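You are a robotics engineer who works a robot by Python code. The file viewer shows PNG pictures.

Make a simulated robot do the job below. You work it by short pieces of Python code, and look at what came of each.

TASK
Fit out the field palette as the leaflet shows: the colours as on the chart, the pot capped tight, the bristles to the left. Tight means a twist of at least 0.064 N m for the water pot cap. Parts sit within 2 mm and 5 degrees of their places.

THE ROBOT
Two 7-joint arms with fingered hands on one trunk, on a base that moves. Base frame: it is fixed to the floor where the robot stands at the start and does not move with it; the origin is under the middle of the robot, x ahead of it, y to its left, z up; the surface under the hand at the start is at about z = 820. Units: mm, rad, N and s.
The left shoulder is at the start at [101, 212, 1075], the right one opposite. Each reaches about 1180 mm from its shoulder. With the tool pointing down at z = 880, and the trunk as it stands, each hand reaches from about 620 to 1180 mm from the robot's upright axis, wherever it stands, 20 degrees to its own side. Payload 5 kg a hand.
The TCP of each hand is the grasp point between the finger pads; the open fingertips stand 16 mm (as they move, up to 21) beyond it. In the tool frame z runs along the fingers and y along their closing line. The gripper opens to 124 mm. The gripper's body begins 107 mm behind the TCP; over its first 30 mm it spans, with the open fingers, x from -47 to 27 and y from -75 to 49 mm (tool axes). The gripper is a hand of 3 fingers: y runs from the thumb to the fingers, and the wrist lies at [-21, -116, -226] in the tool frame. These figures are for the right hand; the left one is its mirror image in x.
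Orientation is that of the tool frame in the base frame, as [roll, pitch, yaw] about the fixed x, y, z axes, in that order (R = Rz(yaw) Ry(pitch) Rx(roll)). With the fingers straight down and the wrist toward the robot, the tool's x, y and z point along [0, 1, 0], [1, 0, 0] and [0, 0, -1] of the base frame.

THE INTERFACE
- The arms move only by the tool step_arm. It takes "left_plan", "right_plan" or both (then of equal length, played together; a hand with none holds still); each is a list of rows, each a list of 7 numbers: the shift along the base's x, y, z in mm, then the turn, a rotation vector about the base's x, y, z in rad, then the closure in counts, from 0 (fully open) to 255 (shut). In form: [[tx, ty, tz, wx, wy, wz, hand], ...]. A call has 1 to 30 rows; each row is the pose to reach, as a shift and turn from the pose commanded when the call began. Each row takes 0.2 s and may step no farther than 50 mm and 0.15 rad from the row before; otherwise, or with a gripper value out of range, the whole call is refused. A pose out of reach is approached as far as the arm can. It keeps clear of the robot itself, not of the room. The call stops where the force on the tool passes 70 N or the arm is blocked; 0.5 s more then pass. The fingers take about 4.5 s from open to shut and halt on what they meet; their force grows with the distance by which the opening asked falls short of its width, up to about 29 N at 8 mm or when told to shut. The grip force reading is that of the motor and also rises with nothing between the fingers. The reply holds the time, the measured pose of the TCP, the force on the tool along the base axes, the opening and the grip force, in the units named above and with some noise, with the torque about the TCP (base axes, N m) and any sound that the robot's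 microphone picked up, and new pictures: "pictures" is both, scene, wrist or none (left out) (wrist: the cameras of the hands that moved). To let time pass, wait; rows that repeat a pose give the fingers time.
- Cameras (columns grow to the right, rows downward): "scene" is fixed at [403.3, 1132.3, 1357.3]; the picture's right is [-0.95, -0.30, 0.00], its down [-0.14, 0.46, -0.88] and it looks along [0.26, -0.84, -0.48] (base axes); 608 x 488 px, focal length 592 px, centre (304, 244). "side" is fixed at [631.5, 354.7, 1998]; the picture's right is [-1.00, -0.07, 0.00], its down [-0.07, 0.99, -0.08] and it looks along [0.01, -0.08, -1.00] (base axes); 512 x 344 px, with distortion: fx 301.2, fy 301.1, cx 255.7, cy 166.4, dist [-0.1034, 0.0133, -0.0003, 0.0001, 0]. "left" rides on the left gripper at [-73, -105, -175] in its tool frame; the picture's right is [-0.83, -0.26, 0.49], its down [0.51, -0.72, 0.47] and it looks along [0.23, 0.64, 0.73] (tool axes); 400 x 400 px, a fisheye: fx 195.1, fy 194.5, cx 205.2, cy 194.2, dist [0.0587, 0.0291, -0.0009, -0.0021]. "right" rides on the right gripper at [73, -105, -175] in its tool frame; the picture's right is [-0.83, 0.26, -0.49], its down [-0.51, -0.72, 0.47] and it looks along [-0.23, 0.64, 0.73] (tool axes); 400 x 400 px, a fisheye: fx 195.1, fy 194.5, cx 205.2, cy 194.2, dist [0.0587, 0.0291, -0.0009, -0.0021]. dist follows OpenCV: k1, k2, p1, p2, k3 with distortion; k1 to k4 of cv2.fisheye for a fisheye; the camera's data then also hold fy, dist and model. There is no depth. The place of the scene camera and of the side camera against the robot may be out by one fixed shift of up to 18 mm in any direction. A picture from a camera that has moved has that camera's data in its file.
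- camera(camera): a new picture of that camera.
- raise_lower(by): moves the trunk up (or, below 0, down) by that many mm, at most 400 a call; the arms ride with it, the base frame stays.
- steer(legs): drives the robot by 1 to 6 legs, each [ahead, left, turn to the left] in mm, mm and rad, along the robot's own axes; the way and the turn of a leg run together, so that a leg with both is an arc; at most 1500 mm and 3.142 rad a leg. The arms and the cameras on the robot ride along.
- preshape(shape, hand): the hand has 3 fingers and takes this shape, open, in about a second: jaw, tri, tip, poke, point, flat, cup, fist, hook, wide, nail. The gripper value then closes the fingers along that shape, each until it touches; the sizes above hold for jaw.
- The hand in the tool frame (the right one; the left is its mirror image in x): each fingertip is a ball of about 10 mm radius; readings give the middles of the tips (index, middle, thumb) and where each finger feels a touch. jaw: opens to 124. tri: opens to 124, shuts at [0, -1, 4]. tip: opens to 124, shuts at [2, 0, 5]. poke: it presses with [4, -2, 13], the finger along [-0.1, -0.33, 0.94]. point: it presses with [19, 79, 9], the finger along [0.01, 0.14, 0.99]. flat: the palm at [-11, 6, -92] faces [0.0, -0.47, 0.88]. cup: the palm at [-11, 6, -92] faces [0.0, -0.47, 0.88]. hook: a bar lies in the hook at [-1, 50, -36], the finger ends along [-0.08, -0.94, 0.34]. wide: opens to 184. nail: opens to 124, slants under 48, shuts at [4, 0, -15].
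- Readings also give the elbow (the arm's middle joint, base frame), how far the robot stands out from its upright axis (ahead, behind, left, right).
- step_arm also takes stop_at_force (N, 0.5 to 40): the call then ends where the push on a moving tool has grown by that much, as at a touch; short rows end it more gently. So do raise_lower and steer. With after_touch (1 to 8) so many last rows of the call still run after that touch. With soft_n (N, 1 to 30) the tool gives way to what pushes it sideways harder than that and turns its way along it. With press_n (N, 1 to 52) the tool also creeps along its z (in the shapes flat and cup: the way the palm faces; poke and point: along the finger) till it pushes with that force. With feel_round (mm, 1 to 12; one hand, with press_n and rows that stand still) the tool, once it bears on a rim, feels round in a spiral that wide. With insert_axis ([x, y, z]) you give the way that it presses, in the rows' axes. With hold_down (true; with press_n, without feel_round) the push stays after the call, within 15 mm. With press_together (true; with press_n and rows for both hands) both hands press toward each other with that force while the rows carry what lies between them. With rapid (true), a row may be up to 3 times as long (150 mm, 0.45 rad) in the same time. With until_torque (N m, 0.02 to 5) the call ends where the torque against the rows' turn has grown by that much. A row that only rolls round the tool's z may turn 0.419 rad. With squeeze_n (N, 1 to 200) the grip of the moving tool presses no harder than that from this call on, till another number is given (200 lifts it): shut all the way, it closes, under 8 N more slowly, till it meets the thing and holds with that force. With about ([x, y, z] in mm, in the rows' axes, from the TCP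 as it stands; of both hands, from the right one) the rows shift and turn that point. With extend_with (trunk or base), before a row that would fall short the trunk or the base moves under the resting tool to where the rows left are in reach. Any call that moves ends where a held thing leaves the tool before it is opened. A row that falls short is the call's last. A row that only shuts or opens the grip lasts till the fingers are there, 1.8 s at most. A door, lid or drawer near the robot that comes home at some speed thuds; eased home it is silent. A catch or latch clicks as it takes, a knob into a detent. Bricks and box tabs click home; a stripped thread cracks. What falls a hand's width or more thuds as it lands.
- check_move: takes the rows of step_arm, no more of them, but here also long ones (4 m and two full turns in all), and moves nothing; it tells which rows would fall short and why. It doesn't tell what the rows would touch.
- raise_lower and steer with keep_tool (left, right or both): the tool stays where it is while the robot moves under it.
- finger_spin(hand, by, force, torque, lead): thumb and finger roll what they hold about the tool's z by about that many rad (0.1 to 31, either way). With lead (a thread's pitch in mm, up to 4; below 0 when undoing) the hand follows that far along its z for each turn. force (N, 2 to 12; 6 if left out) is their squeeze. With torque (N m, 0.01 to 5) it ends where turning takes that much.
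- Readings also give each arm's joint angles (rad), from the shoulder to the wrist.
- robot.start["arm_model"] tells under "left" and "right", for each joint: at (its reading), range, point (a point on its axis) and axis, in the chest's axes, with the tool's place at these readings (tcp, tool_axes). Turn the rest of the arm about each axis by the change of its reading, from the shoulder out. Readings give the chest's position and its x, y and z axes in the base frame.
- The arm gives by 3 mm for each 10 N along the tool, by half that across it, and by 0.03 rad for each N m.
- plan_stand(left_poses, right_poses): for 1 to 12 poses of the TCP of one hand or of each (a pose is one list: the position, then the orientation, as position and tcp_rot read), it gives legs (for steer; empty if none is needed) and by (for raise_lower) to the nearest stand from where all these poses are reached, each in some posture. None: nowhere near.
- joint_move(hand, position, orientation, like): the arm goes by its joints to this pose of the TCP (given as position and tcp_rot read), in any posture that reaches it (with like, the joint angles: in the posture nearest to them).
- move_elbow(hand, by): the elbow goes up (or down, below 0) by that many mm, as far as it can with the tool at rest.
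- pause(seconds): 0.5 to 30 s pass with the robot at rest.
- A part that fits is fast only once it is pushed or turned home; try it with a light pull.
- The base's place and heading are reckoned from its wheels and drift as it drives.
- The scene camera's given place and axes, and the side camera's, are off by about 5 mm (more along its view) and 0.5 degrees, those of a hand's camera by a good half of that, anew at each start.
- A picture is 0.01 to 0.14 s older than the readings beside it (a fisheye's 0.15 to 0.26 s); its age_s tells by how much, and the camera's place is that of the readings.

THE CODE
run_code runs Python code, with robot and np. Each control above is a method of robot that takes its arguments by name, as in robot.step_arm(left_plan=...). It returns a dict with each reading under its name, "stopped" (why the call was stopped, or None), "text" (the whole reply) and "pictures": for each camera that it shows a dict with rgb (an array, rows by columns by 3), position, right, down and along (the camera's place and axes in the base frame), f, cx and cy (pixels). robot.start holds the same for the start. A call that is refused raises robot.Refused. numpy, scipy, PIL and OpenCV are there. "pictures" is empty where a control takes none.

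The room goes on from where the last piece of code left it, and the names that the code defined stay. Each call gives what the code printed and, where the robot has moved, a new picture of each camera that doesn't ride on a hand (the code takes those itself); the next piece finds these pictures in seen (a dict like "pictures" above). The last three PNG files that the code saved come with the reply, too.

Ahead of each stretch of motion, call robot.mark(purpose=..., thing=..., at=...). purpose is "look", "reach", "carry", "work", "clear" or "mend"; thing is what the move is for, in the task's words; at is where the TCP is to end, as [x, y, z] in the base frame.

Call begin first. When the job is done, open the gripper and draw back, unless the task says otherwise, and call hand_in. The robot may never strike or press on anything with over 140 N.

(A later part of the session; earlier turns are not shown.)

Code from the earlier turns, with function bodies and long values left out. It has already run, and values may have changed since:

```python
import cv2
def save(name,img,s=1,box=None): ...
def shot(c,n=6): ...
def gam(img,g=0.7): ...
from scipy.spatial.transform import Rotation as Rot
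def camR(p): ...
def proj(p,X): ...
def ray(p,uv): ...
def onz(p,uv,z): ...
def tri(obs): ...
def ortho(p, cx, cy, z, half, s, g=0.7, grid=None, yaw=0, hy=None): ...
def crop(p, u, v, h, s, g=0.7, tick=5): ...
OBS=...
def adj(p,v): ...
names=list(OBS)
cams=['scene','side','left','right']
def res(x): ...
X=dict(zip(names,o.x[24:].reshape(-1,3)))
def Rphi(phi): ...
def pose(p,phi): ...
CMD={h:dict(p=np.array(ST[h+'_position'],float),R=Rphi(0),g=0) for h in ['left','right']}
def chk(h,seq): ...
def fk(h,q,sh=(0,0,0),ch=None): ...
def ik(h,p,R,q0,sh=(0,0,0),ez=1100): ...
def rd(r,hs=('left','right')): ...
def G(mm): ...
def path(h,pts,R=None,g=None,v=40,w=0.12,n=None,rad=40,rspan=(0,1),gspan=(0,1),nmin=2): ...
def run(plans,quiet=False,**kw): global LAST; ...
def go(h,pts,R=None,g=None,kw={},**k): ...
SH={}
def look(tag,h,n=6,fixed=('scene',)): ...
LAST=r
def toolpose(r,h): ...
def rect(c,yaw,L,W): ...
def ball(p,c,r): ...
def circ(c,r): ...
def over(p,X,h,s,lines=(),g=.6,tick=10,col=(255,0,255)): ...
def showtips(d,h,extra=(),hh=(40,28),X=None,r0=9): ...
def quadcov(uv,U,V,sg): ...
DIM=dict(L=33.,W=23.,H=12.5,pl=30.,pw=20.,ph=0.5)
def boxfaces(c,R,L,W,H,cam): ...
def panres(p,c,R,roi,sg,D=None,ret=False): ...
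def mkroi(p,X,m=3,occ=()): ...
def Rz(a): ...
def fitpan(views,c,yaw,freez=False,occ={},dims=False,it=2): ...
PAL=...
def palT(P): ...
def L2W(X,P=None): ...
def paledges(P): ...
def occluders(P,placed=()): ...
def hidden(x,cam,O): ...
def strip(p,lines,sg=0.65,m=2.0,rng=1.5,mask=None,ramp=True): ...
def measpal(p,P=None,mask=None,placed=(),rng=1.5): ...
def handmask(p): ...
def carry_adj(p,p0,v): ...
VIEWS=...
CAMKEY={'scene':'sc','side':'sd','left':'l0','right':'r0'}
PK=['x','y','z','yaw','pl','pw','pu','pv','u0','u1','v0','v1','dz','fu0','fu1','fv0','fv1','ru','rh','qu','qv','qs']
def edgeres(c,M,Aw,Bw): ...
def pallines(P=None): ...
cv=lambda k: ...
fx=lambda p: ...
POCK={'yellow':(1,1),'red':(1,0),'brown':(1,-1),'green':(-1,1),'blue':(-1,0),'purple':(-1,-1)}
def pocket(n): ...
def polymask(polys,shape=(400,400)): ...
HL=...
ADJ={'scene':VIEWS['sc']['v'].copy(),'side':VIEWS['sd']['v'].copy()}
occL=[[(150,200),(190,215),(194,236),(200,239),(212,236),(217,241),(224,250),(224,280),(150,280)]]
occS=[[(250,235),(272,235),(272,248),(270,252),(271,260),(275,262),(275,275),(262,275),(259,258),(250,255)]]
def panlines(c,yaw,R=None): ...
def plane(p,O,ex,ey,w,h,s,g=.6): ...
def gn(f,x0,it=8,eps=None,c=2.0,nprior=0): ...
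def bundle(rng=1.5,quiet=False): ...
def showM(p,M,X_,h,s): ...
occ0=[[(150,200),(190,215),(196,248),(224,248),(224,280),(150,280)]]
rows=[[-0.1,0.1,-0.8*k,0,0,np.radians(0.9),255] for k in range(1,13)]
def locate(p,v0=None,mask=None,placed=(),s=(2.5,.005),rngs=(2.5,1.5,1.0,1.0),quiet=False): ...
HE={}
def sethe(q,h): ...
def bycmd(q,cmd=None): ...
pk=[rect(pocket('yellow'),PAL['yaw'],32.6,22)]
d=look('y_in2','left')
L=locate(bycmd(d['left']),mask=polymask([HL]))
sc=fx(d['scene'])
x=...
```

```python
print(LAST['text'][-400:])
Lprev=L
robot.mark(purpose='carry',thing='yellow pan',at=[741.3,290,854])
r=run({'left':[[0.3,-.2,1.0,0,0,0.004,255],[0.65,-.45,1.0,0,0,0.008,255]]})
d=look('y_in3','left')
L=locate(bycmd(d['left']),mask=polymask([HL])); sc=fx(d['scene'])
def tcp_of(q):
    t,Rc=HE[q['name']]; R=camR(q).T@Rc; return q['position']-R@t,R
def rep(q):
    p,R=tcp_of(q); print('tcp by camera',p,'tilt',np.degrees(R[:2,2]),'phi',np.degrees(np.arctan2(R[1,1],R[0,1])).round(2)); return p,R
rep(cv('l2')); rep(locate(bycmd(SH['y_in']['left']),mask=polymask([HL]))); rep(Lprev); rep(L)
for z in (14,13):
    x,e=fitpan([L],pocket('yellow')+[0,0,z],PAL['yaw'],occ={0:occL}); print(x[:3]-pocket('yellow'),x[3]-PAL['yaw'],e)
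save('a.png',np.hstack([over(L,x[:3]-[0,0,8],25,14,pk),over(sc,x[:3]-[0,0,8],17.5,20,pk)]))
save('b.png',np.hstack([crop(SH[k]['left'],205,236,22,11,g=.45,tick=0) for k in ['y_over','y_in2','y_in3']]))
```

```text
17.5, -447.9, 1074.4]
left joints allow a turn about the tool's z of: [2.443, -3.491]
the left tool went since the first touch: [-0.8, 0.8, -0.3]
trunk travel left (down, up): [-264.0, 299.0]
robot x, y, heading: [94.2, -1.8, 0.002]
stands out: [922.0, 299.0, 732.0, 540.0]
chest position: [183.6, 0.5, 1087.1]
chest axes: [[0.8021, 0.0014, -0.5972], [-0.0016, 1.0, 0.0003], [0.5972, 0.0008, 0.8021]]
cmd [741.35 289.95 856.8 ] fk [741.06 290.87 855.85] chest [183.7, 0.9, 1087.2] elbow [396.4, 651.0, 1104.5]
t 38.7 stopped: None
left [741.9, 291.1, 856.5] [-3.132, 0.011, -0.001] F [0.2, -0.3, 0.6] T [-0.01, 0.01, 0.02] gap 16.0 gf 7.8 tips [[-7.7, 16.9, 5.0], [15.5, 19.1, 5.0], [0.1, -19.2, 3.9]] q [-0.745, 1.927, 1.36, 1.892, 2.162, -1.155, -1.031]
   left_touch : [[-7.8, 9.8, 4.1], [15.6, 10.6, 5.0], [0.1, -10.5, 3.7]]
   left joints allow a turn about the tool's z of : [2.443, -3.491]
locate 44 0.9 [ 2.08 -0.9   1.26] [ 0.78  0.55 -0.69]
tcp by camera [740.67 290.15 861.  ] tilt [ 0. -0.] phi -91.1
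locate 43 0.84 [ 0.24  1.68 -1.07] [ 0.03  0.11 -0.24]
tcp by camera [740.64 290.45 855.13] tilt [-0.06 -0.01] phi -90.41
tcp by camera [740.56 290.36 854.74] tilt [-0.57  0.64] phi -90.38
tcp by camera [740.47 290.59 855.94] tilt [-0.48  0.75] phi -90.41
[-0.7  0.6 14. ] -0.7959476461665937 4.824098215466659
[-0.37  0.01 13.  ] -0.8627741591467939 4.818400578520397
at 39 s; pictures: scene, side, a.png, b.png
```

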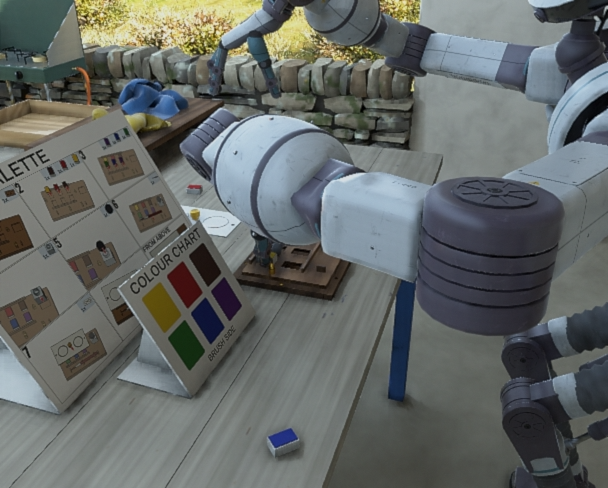

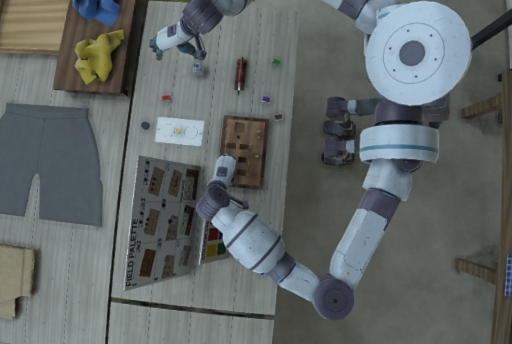

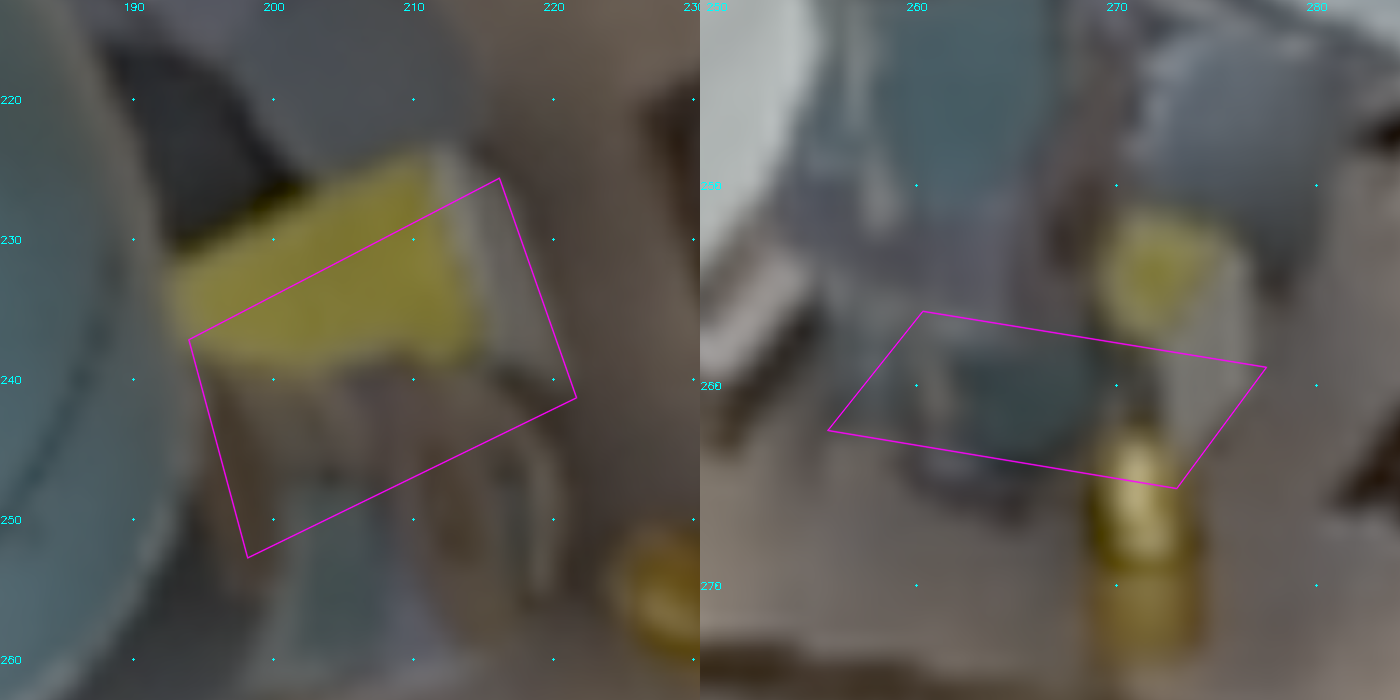

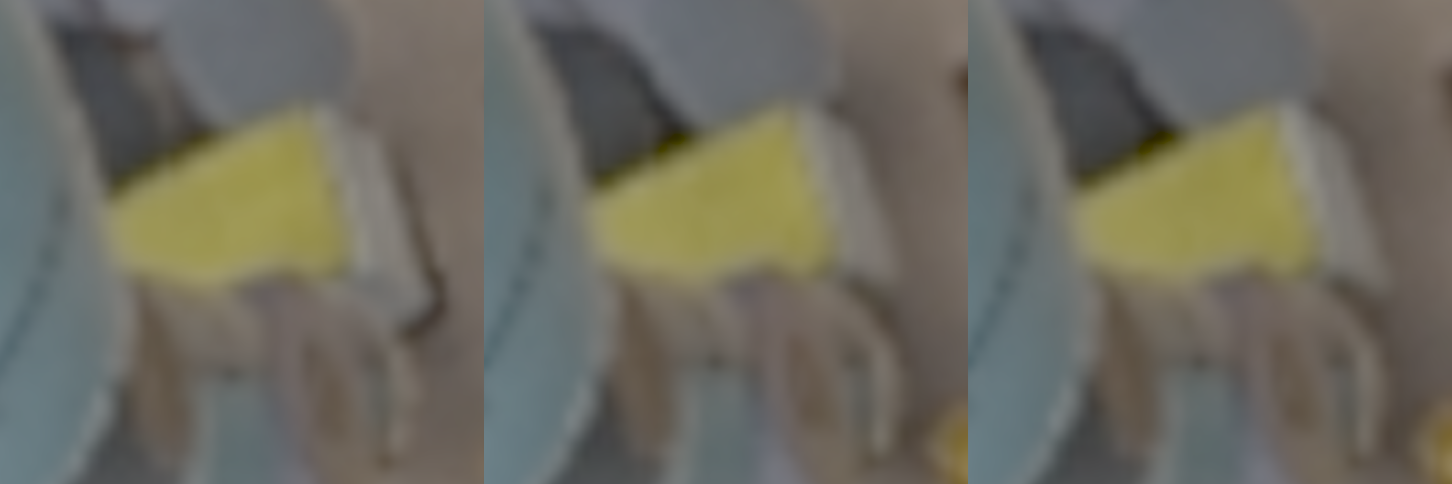

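```python
robot.mark(purpose='work',thing='yellow pan',at=[741.3,290,853])
r=run({'left':[[0,0,-1,0,0,0,255],[0,0,-2,0,0,0,255],[0,0,-3,0,0,0,255],[0,0,-3.8,0,0,0,255],[0,0,-3.8,0,0,0,255],[0,0,-3.8,0,0,0,255]]})
d=look('y_in4','left')
L=locate(bycmd(d['left']),mask=polymask([HL])); sc=fx(d['scene']); rep(L)
for z in (13,11):
    x,e=fitpan([L],pocket('yellow')+[0,0,z],PAL['yaw'],occ={0:occL}); print(x[:3]-pocket('yellow'),x[3]-PAL['yaw'],e)
save('a.png',np.hstack([over(L,x[:3]-[0,0,8],25,14,pk),over(sc,x[:3]-[0,0,8],17.5,20,pk)]))
save('b.png',np.hstack([crop(SH[k]['left'],205,236,22,11,g=.45,tick=0) for k in ['y_grip','y_in3','y_in4']]))
```

```text
cmd [741.35 289.95 853.  ] fk [740.54 289.96 854.39] chest [183.3, 0.5, 1087.2] elbow [396.4, 651.0, 1104.5]
t 40.0 stopped: None
left [741.3, 289.9, 855.5] [-3.134, 0.011, -0.001] F [0.7, -0.9, 6.5] T [-0.06, 0.07, 0.03] gap 16.6 gf 8.2 tips [[-7.7, 16.9, 5.0], [15.5, 19.1, 5.0], [0.1, -19.2, 3.9]] q [-0.747, 1.927, 1.358, 1.892, 2.164, -1.152, -1.035]
   left_mean force : [0.65, -0.7, 5.62]
   left_touch : [[-10.4, 13.4, 9.9], [16.4, 10.1, 5.3], [-0.5, -12.9, 5.7]]
   right_mean force : [-0.06, -0.56, -0.12]
   left joints allow a turn about the tool's z of : [2.443, -3.491]
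locate 43 1.27 [ 2.09 -0.75  3.8 ] [ 0.72  0.35 -0.67]
tcp by camera [741.12 290.58 855.03] tilt [-0.29  0.69] phi -90.38
[ 0.11  0.4  13.  ] -1.1622035589532183 4.740932320935725
[ 0.78 -0.78 11.  ] -1.2937310533507649 4.731130036211121
at 40 s; pictures: scene, side, a.png, b.png
```

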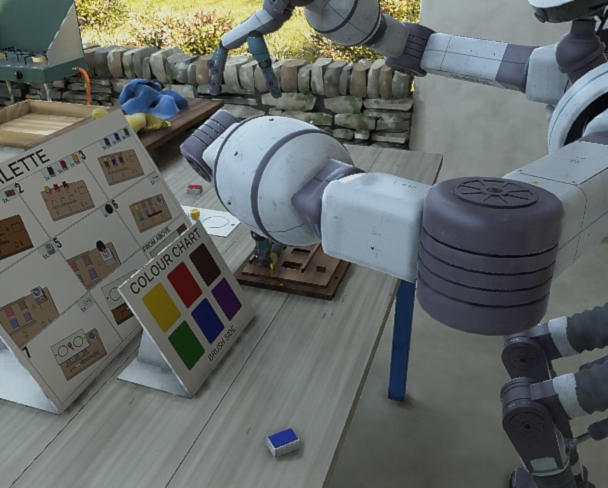

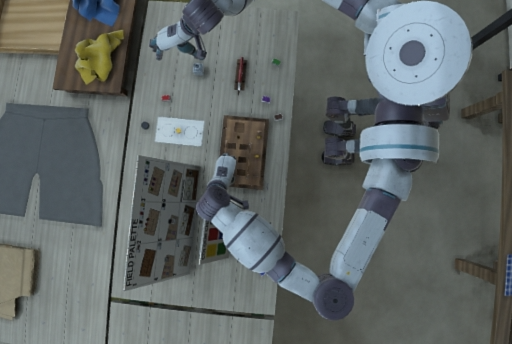

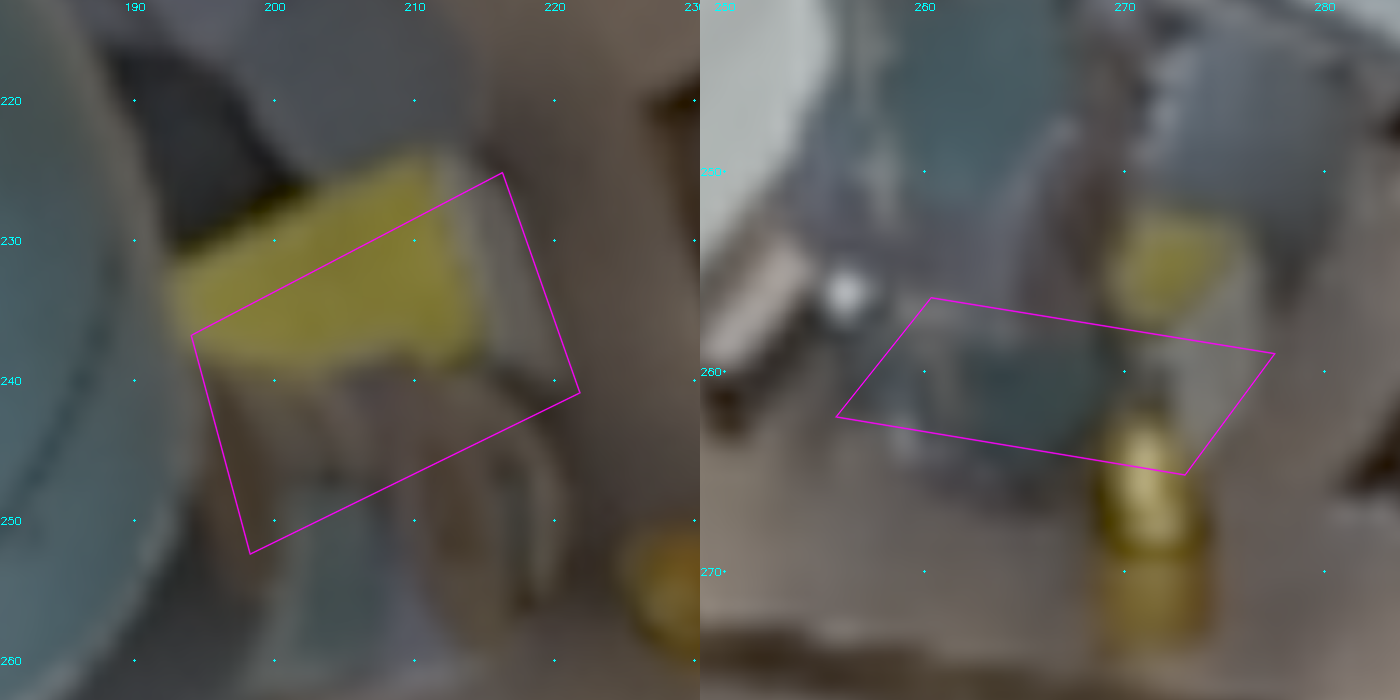

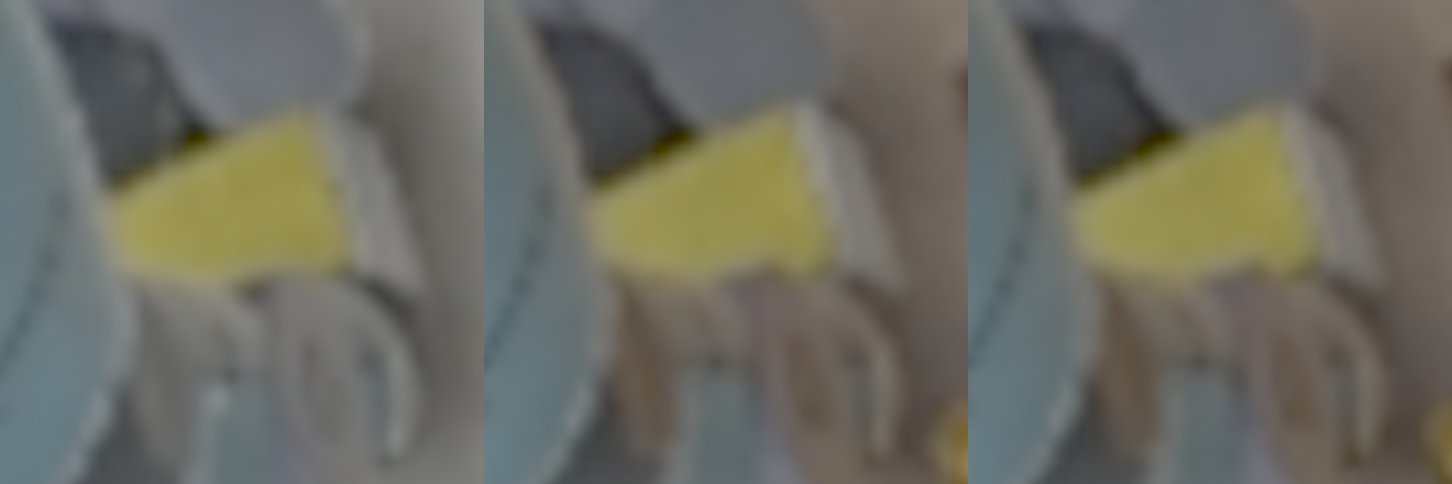

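```python
CMD['left']['R']=Rot.from_euler('xyz',[-3.133,0.011,0.003]).as_matrix()
robot.mark(purpose='work',thing='yellow pan',at=[741,290,872])
rv=Rot.from_matrix(Rphi(-90.5)@CMD['left']['R'].T).as_rotvec()
rows=[[0,0,2.5,0,0,0,255],[0,0,2.5,0,0,0,G(29)],[0,0,2.5,0,0,0,G(29)],[0,0,9,0,0,0,G(29)],[0,0,19,*map(float,rv),G(29)]]
r=run({'left':rows})
d=look('y_rel','left')
L=locate(bycmd(d['left']),mask=polymask([HL])); sc=fx(d['scene']); rep(L)
c=pocket('yellow'); ex_=[rect(c+[0,0,z],PAL['yaw'],30.4,20.3) for z in (8,)]
save('a.png',np.hstack([over(L,c+[0,0,5],25,14,pk+ex_),over(sc,c+[0,0,5],17.5,20,pk+ex_)]))
```

```text
cmd [741.35 289.95 872.  ] fk [740.45 291.36 871.94] chest [183.4, 0.9, 1087.2] elbow [393.9, 651.8, 1107.9]
t 42.2 stopped: None
left [739.4, 291.1, 871.0] [-3.136, -0.003, -0.012] F [-0.2, 0.9, 0.1] T [-0.01, 0.0, -0.02] gap 29.5 gf 0.0 tips [[-9.2, 24.1, 5.8], [16.0, 23.8, 5.1], [0.0, -25.3, 3.6]] q [-0.721, 1.922, 1.365, 1.895, 2.176, -1.171, -1.038]
   left joints allow a turn about the tool's z of : [2.443, -3.491]
locate 46 0.85 [ 1.4  -1.1  -2.63] [ 0.75  0.37 -0.17]
tcp by camera [741.29 290.96 867.54] tilt [-0.37  0.75] phi -90.67
at 42 s; pictures: scene, side, a.png
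```

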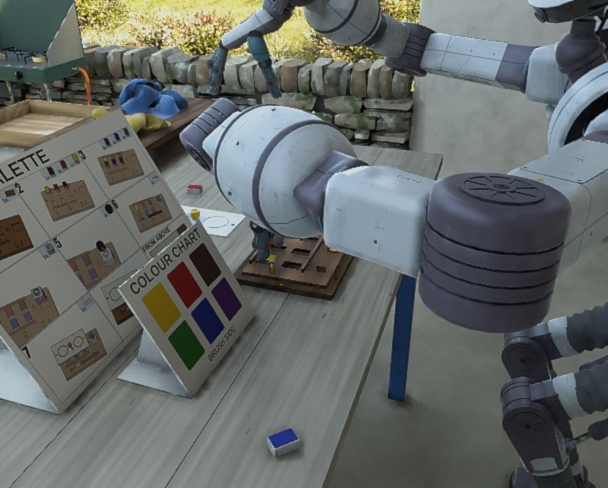

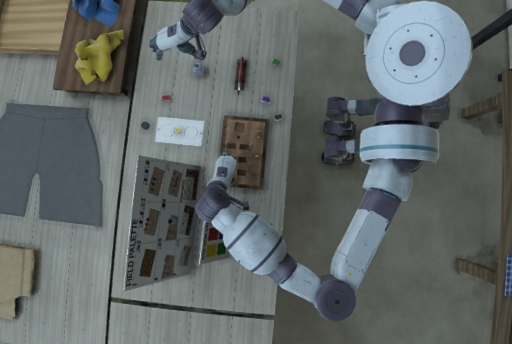

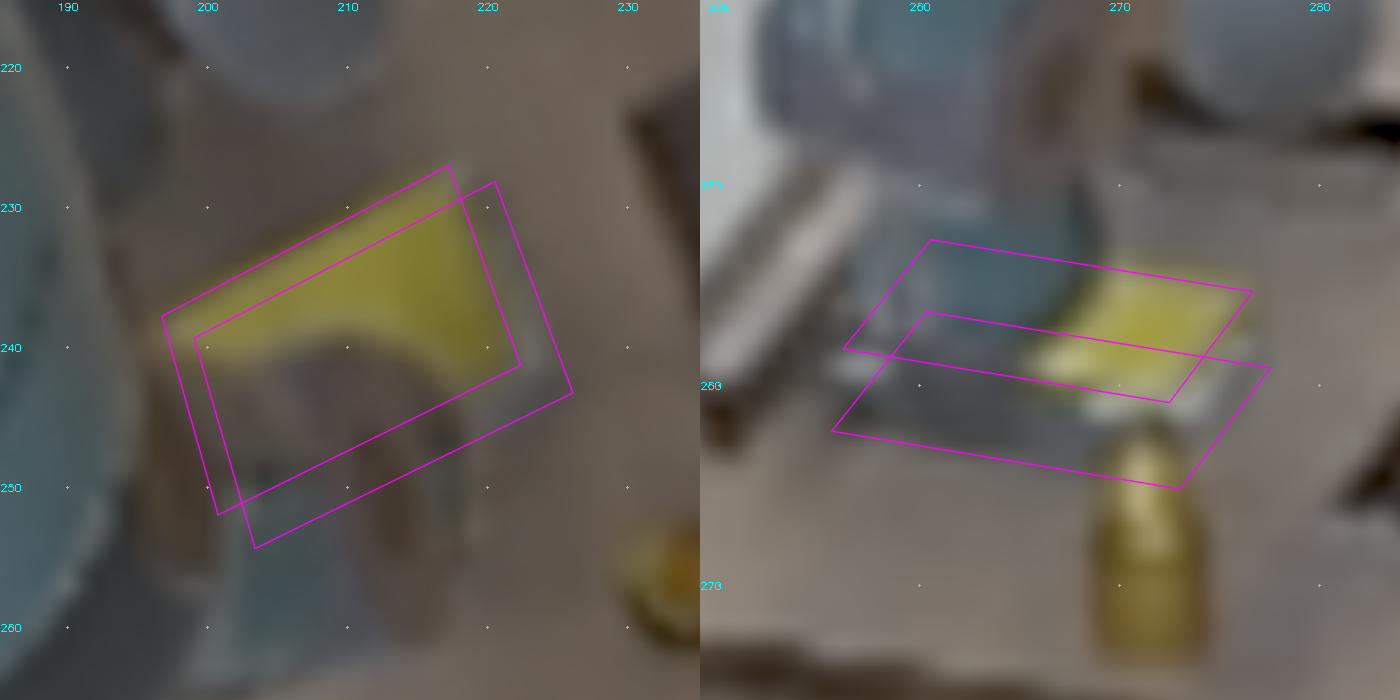

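```python
def seatz(views,n,occ={},zs=np.arange(5,14.1,.25)):
    c=pocket(n); box=np.vstack([rect(c+[0,0,10],PAL['yaw'],33,23),rect(c,PAL['yaw'],33,23)]); out=[]
    for i,p in enumerate(views):
        roi=mkroi(p,box,2,occ.get(i,())); e=[]
        for z in zs:
            D=dict(DIM); D['H']=z-.5; e.append((panres(p,c+[0,0,z],Rz(PAL['yaw']),roi,.7,D)**2).mean())
        out.append((zs[np.argmin(e)],round(float(np.sqrt(min(e))),1)))
    return out
o1={0:[[(180,240),(200,240),(210,237),(218,241),(221,250),(221,270),(180,270)]],1:[[(245,245),(269,245),(269,255),(265,260),(245,260)],[(269,261),(275,261),(275,275),(269,275)]]}
print('before',seatz([L,sc],'yellow',o1))
r=run({'left':[[1,-.7,-1,0,0,0,G(20)],[2,-1,-2,0,0,0,G(10)],[2,-1,-3,0,0,0,G(3)],[2,-1,-4,0,0,0,255],[2,-1,-5,0,0,0,255],[2,-1,-6,0,0,0,255]]})
r=run({'left':[[0,0,-1.2*k,0,0,0,255] for k in range(1,11)]},stop_at_force=12)
d=look('y_press','left')
L=locate(bycmd(d['left']),mask=polymask([HL])); sc=fx(d['scene']); rep(L)
save('a.png',np.hstack([over(L,c+[0,0,5],25,14,pk+ex_),over(sc,c+[0,0,5],17.5,20,pk+ex_)]))
```

```text
before [(np.float64(8.25), 5.3), (np.float64(8.0), 7.2)]
cmd [743.35 288.95 866.  ] fk [743.08 289.04 866.11] chest [183.7, 0.8, 1087.2] elbow [397.6, 649.9, 1107.1]
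t 43.9 stopped: None
left [742.7, 290.1, 866.9] [-3.136, 0.0, -0.01] F [0.6, -0.4, -1.0] T [0.0, 0.01, -0.01] gap 0.0 gf 8.7 tips [[-9.2, 6.7, 4.3], [15.9, 4.3, 4.8], [0.0, -9.5, 4.3]] q [-0.728, 1.929, 1.36, 1.89, 2.175, -1.161, -1.042]
   left joints allow a turn about the tool's z of : [2.443, -3.491]
cmd [742.9 289.5 863.9] fk [742.67 288.47 862.5 ] chest [183.4, 0.8, 1087.1] elbow [397.6, 649.9, 1107.1]
t 46.3 stopped: stopped in row 9 (left hand): the force on the tool changed by as much as was asked; the commanded pose now lies on the row's line, as far along as the tool got
left [742.9, 289.5, 863.9] [-3.141, 0.0, -0.012] F [0.5, 0.8, 1.8] T [-0.04, 0.0, -0.01] gap 0.0 gf 7.8 tips [[-9.3, 5.0, 4.6], [15.9, 4.1, 3.7], [1.0, -9.2, 2.5]] q [-0.728, 1.929, 1.351, 1.89, 2.178, -1.152, -1.045]
   left joints allow a turn about the tool's z of : [2.443, -3.491]
   stopped in row 9 (left hand) : the force on the tool changed by as much as was asked; the commanded pose now lies on the row's line, as far along as the tool got
locate 40 0.67 [ 2.12 -0.86 -0.54] [ 0.27  0.1  -0.42]
tcp by camera [743.95 288.94 862.74] tilt [-0.09  0.27] phi -90.92
at 46 s; pictures: scene, side, a.png
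```

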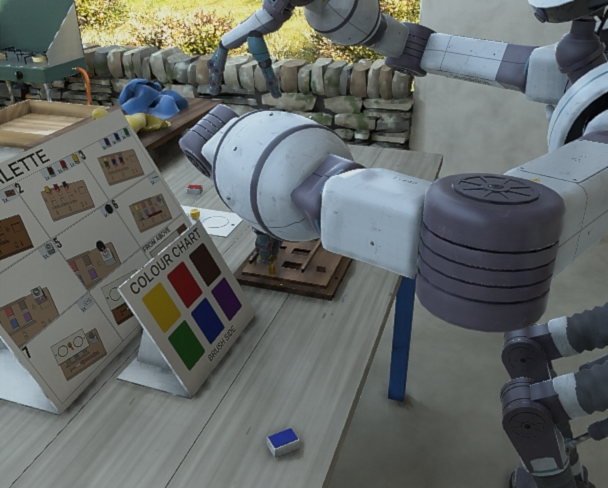

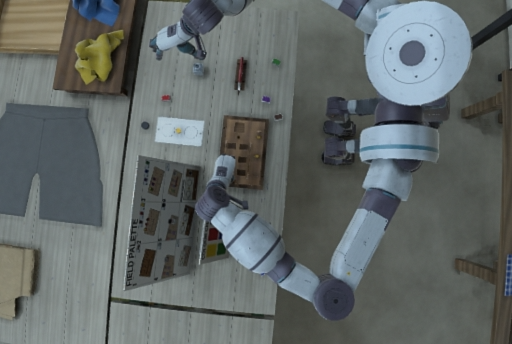

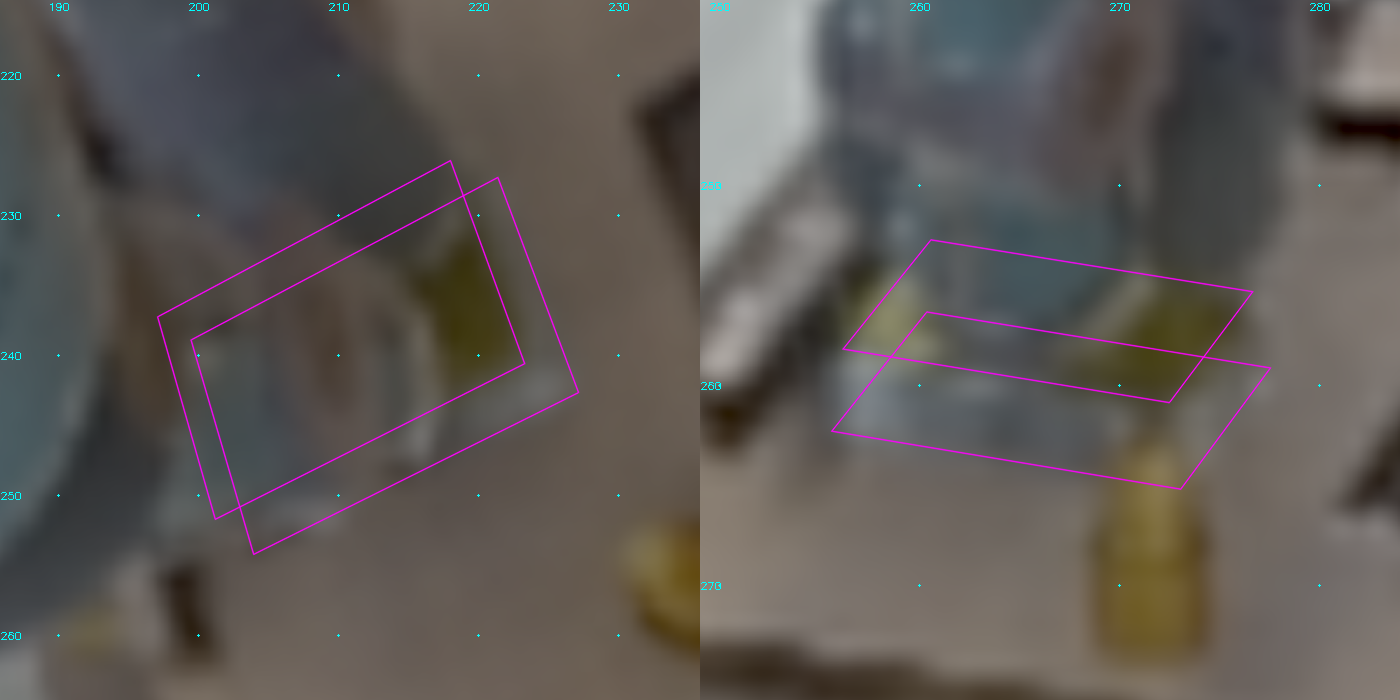

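```python
C0={c:cv(CAMKEY[c]) for c in cams}
PANS={}
for n,y0,vs in [('blue',45,['scene','side']),('red',8,['scene','side','right']),('brown',18,['scene','side','left']),('green',-20,['scene','side']),('purple',-10,cams)]:
    x,e=fitpan([C0[c] for c in vs],X[n]*[1,1,0]+[0,0,833.2],y0); PANS[n]=x[:4]; print(n,x[:4],e)
phi=PANS['blue'][3]-90; T=PANS['blue'][:3]-2.5*Rphi(phi)[:,0]; T[2]=880
c=CMD['left']['p']
rows=path('left',[[c[0],c[1],910],[620,420,920],[T[0],T[1],915],T],phi,G(40),v=40,rad=50,rspan=(.4,1))
print(robot.check_move(left_plan=rows)['text'],len(rows))
robot.mark(purpose='reach',thing='blue pan',at=T.tolist())
r=run({'left':rows})
d=look('b_hover','left')
save('a.png',over(bycmd(d['left']),(200,200),200,2.5,[rect(PANS['blue'][:3],PANS['blue'][3],30.4,20.3)],tick=0))
```

```text
blue [585.46 659.97 833.2   44.61] 7.096636867814586
red [1023.38   15.94  833.2     9.39] 7.030547593061288
brown [570.44  62.02 833.2   17.63] 4.468532295957245
green [ 592.47 -162.71  833.2   -21.67] 6.221821341253872
purple [621.97  -5.82 833.2   -9.56] 5.539656225765644
every row is in reach
left fingertips at the last pose, as now bent (base frame): [[581.0, 648.0, 873.0], [598.0, 666.0, 874.0], [578.0, 665.0, 875.0]] 15
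cmd [583.68 658.21 880.  ] fk [584.02 658.29 878.26] chest [183.7, 1.0, 1091.7] elbow [86.8, 675.1, 1034.0]
t 49.9 stopped: None
left [585.3, 657.7, 878.9] [-3.138, -0.002, 0.782] F [-0.6, 0.1, -0.2] T [-0.01, 0.05, -0.02] gap 38.7 gf 0.1 tips [[-9.4, 28.9, 5.2], [15.9, 30.3, 4.6], [1.5, -30.2, 3.8]] q [-0.597, 1.244, 1.396, 1.799, 1.997, -1.325, -0.906]
   left joints allow a turn about the tool's z of : [1.396, -2.618]
at 50 s; pictures: scene, side, a.png
```

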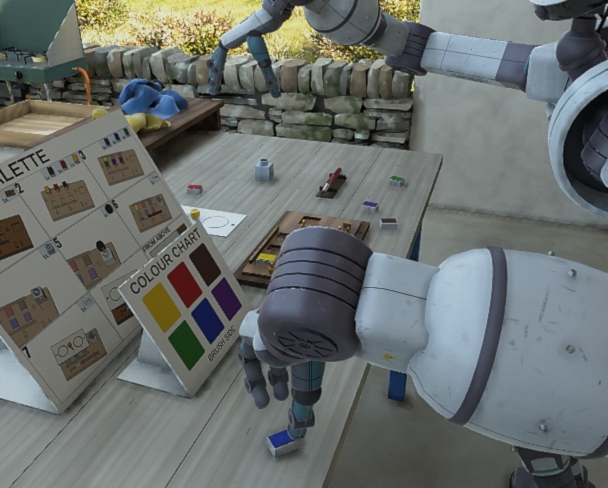

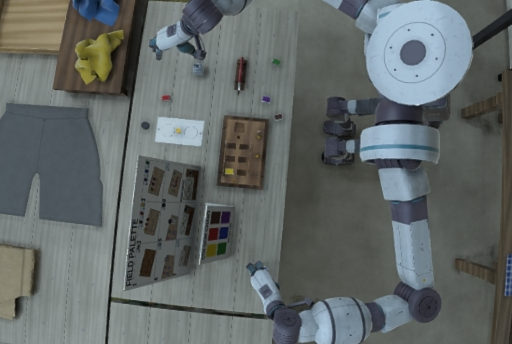

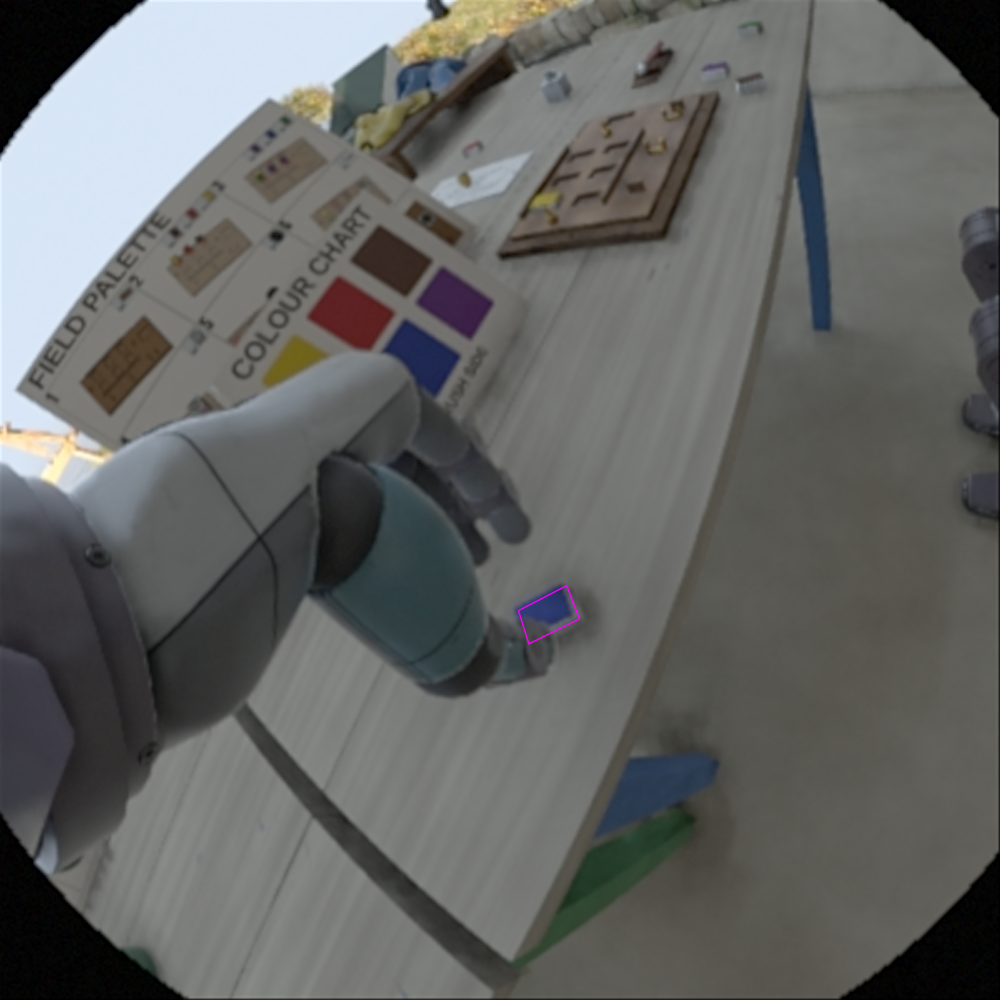

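```python
CH=dict(p=np.array(LAST['chest position'],float),A=np.array(LAST['chest axes'],float))
print('yellow seat',seatz([fx(d['scene'])],'yellow',{0:[[(268,261),(290,240),(290,280),(268,280)]]}))
phi=PANS['red'][3]+90; T=PANS['red'][:3]+4.5*Rphi(phi)[:,0]
qa=np.array(LAST['right_joint angles'])
for z in (940,):
    T[2]=z
    qt,e,el=ik('right',T,Rphi(phi),np.array([2.15,.27,-1.45,.85,2.05,-1.34,-1.19]),ez=1200); print(T,qt,e,el)
    for t in np.linspace(0,1,11):
        p,R,_=fk('right',qa+(qt-qa)*t); print(round(t,1),p.round(),(p+R[:,1]*85).round(),(p-R[:,1]*85).round())
```

```text
yellow seat [(np.float64(8.25), 17.9)]
[1018.94   15.2   940.  ] [ 2.26  0.27 -1.46  0.83  2.12 -1.44 -1.17] 0.0003250931924364732 [ 670.31 -301.24 1110.14]
0.0 [ 927.  -74. 1040.] [1012.  -74. 1040.] [ 842.  -74. 1040.]
0.1 [ 894.   44. 1046.] [ 976.   60. 1029.] [ 812.   28. 1063.]
0.2 [ 871.  133. 1115.] [ 946.  161. 1086.] [ 797.  104. 1145.]
0.3 [ 897.  171. 1219.] [ 962.  209. 1179.] [ 832.  133. 1258.]
0.4 [ 982.  156. 1304.] [1035.  202. 1257.] [ 928.  109. 1351.]
0.5 [1099.   99. 1324.] [1140.  154. 1274.] [1058.   44. 1375.]
0.6 [1202.   31. 1263.] [1229.   94. 1214.] [1174.  -33. 1313.]
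0.7 [1246.  -20. 1145.] [1261.   52. 1102.] [1232.  -91. 1189.]
0.8 [1217.  -34. 1022.] [1220.   44.  989.] [1213. -112. 1055.]
0.9 [1129.  -15.  945.] [1123.   68.  926.] [1135.  -98.  963.]
1.0 [1019.   15.  940.] [1005.   99.  940.] [1033.  -69.  940.]
at 50 s; pictures: none, as the robot has not moved
```

```python
robot.mark(purpose='reach',thing='red pan',at=[float(T[0]),float(T[1]),839])
r=robot.joint_move(hand='right',position=T.tolist(),orientation=[float(x) for x in Rot.from_matrix(Rphi(phi)).as_euler('xyz')],like=qt.tolist()); LAST=r; rd(r,['right']); print(r['right_elbow'],r['chest position'])
CMD['right']=dict(p=T.copy(),R=Rphi(phi),g=0)
d=look('r_high','right')
RED=rect(PANS['red'][:3],PANS['red'][3],30.4,20.3)
save('a.png',over(d['right'],(200,200),200,3,[RED],tick=0,g=.5))
```

```text
t 57.4 stopped: None
right [1019.0, 16.5, 940.6] [-3.139, -0.001, -2.982] F [0.2, -0.1, -0.3] T [-0.06, 0.02, -0.01] gap 123.9 gf 0.1 tips [[9.3, 70.8, 3.9], [-15.5, 71.7, 4.9], [0.1, -71.9, 0.7]] q [2.227, 0.258, -1.349, 0.834, 2.016, -1.48, -1.138]
[671.5, -298.9, 1089.1] [183.1, 0.3, 1087.3]
at 57 s; pictures: scene, side, a.png
```

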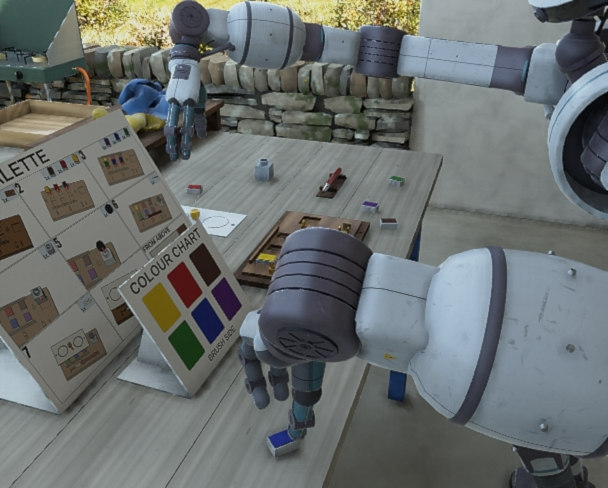

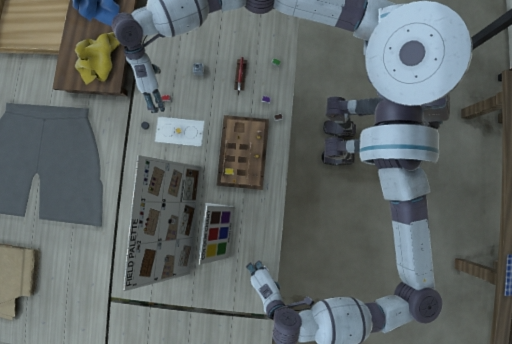

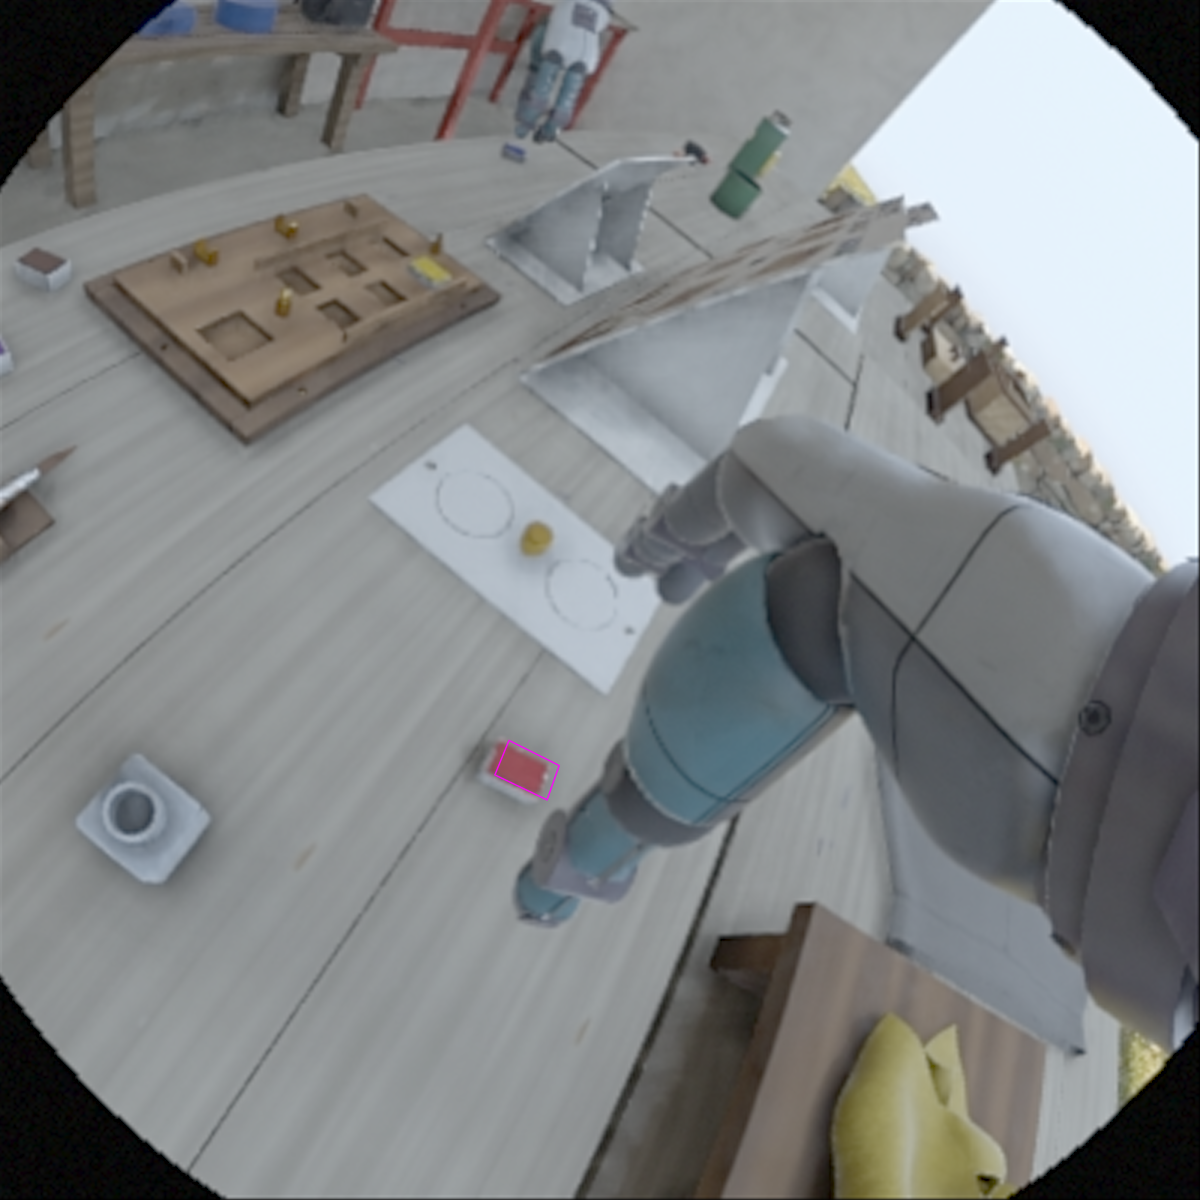

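```python
def panbox(n): i,j=POCK[n]; u,v=i*PAL['pu'],j*PAL['pv']; return ((u-17.5,v-12.5,-1),(u+17.5,v+12.5,8.5))
PLACED=[panbox('yellow')]
Rr=locate(d['right'],placed=PLACED,rngs=(3,2.5,1.5,1,1))
print('red by raw',fitpan([d['right']],PANS['red'][:3]-[3,0,0],9)[0][:4],'by located',fitpan([Rr],PANS['red'][:3],9)[0][:4])
save('a.png',showtips(d,'right',[RED],hh=(75,45),X=CMD['right']['p']))
save('b.png',showM(Rr,Rr['M'],(100,105),75,9)[250:1100])
p,R=toolpose(LAST,'right'); print((d['right']['position']-p)@R,(Rr['position']-p)@R, camR(d['right'])@R*100,camR(Rr)@R*100)
```

```text
locate 53 0.7 [ 3.32 -0.11 -1.33] [-0.01 -0.13  0.03]
red by raw [1018.37   13.43  833.2    10.28] by located [1022.03   12.82  833.2    10.34]
[  74.41 -106.1  -173.85] [  71.14 -106.73 -172.52] [[-83.02  26.29 -49.15]
 [-50.77 -72.06  47.21]
 [-23.    64.15  73.18]] [[-82.9   26.36 -49.32]
 [-50.91 -72.06  47.06]
 [-23.14  64.13  73.16]]
at 57 s; pictures: a.png, b.png
```

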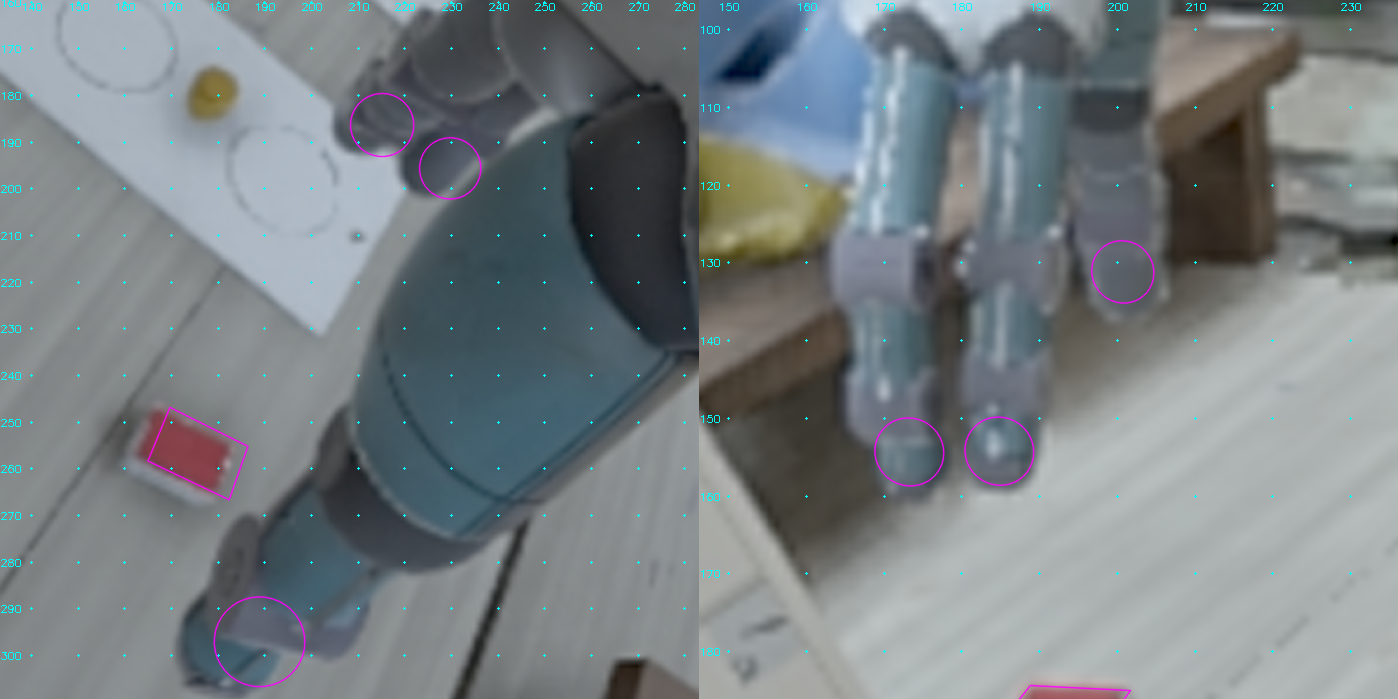

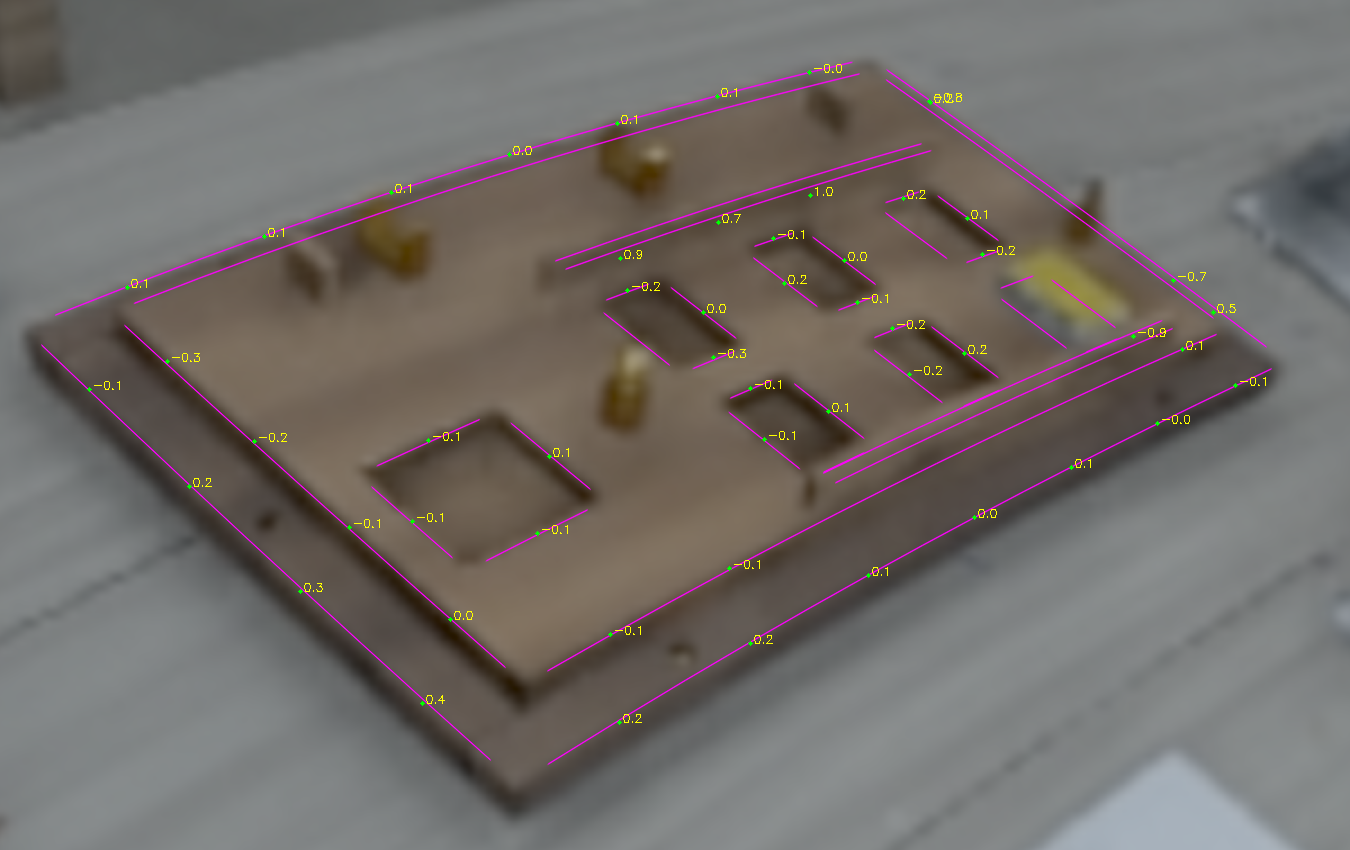

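```python
phi=100.0; T=np.array([1023,14.7,839])+4.5*Rphi(phi)[:,0]
r=go('right',[T],phi,G(38),gspan=(0,.9))
d=look('r_down','right')
sethe(Rr,'right')
def show2(d,h,extra=(),hh=(35,20),X=None,L=None):
    p,R=CMD[h]['p'],CMD[h]['R']; tips=p+np.array(LAST[h+'_fingertips'])@R.T
    sc=fx(d['scene']); L=L or bycmd(d[h]); X=p-[0,0,8] if X is None else X
    return np.hstack([over(c,X,k,700/(2*k),[ball(c,t,r0) for t,r0 in zip(tips,(9,9,10.5))]+list(extra),g=.5)[:699,:699] for c,k in zip((L,sc),hh)])
save('a.png',show2(d,'right',[RED]))
```

```text
cmd [1018.57   13.92  839.  ] fk [1017.09   14.69  839.58] chest [183.0, 0.3, 1087.4] elbow [666.8, -304.6, 1040.8]
t 60.7 stopped: None
right [1017.6, 13.3, 840.4] [-3.14, -0.002, -2.973] F [0.1, -0.6, 0.3] T [-0.02, -0.02, 0.01] gap 37.5 gf 0.1 tips [[8.5, 28.4, 5.3], [-14.7, 27.5, 4.6], [0.1, -29.1, 4.1]] q [2.121, 0.272, -1.377, 0.859, 1.991, -1.393, -1.201]
   right joints allow a turn about the tool's z of : [3.84, -0.524]
hand-eye [  71.14 -104.71 -173.47]
at 61 s; pictures: scene, side, a.png
```

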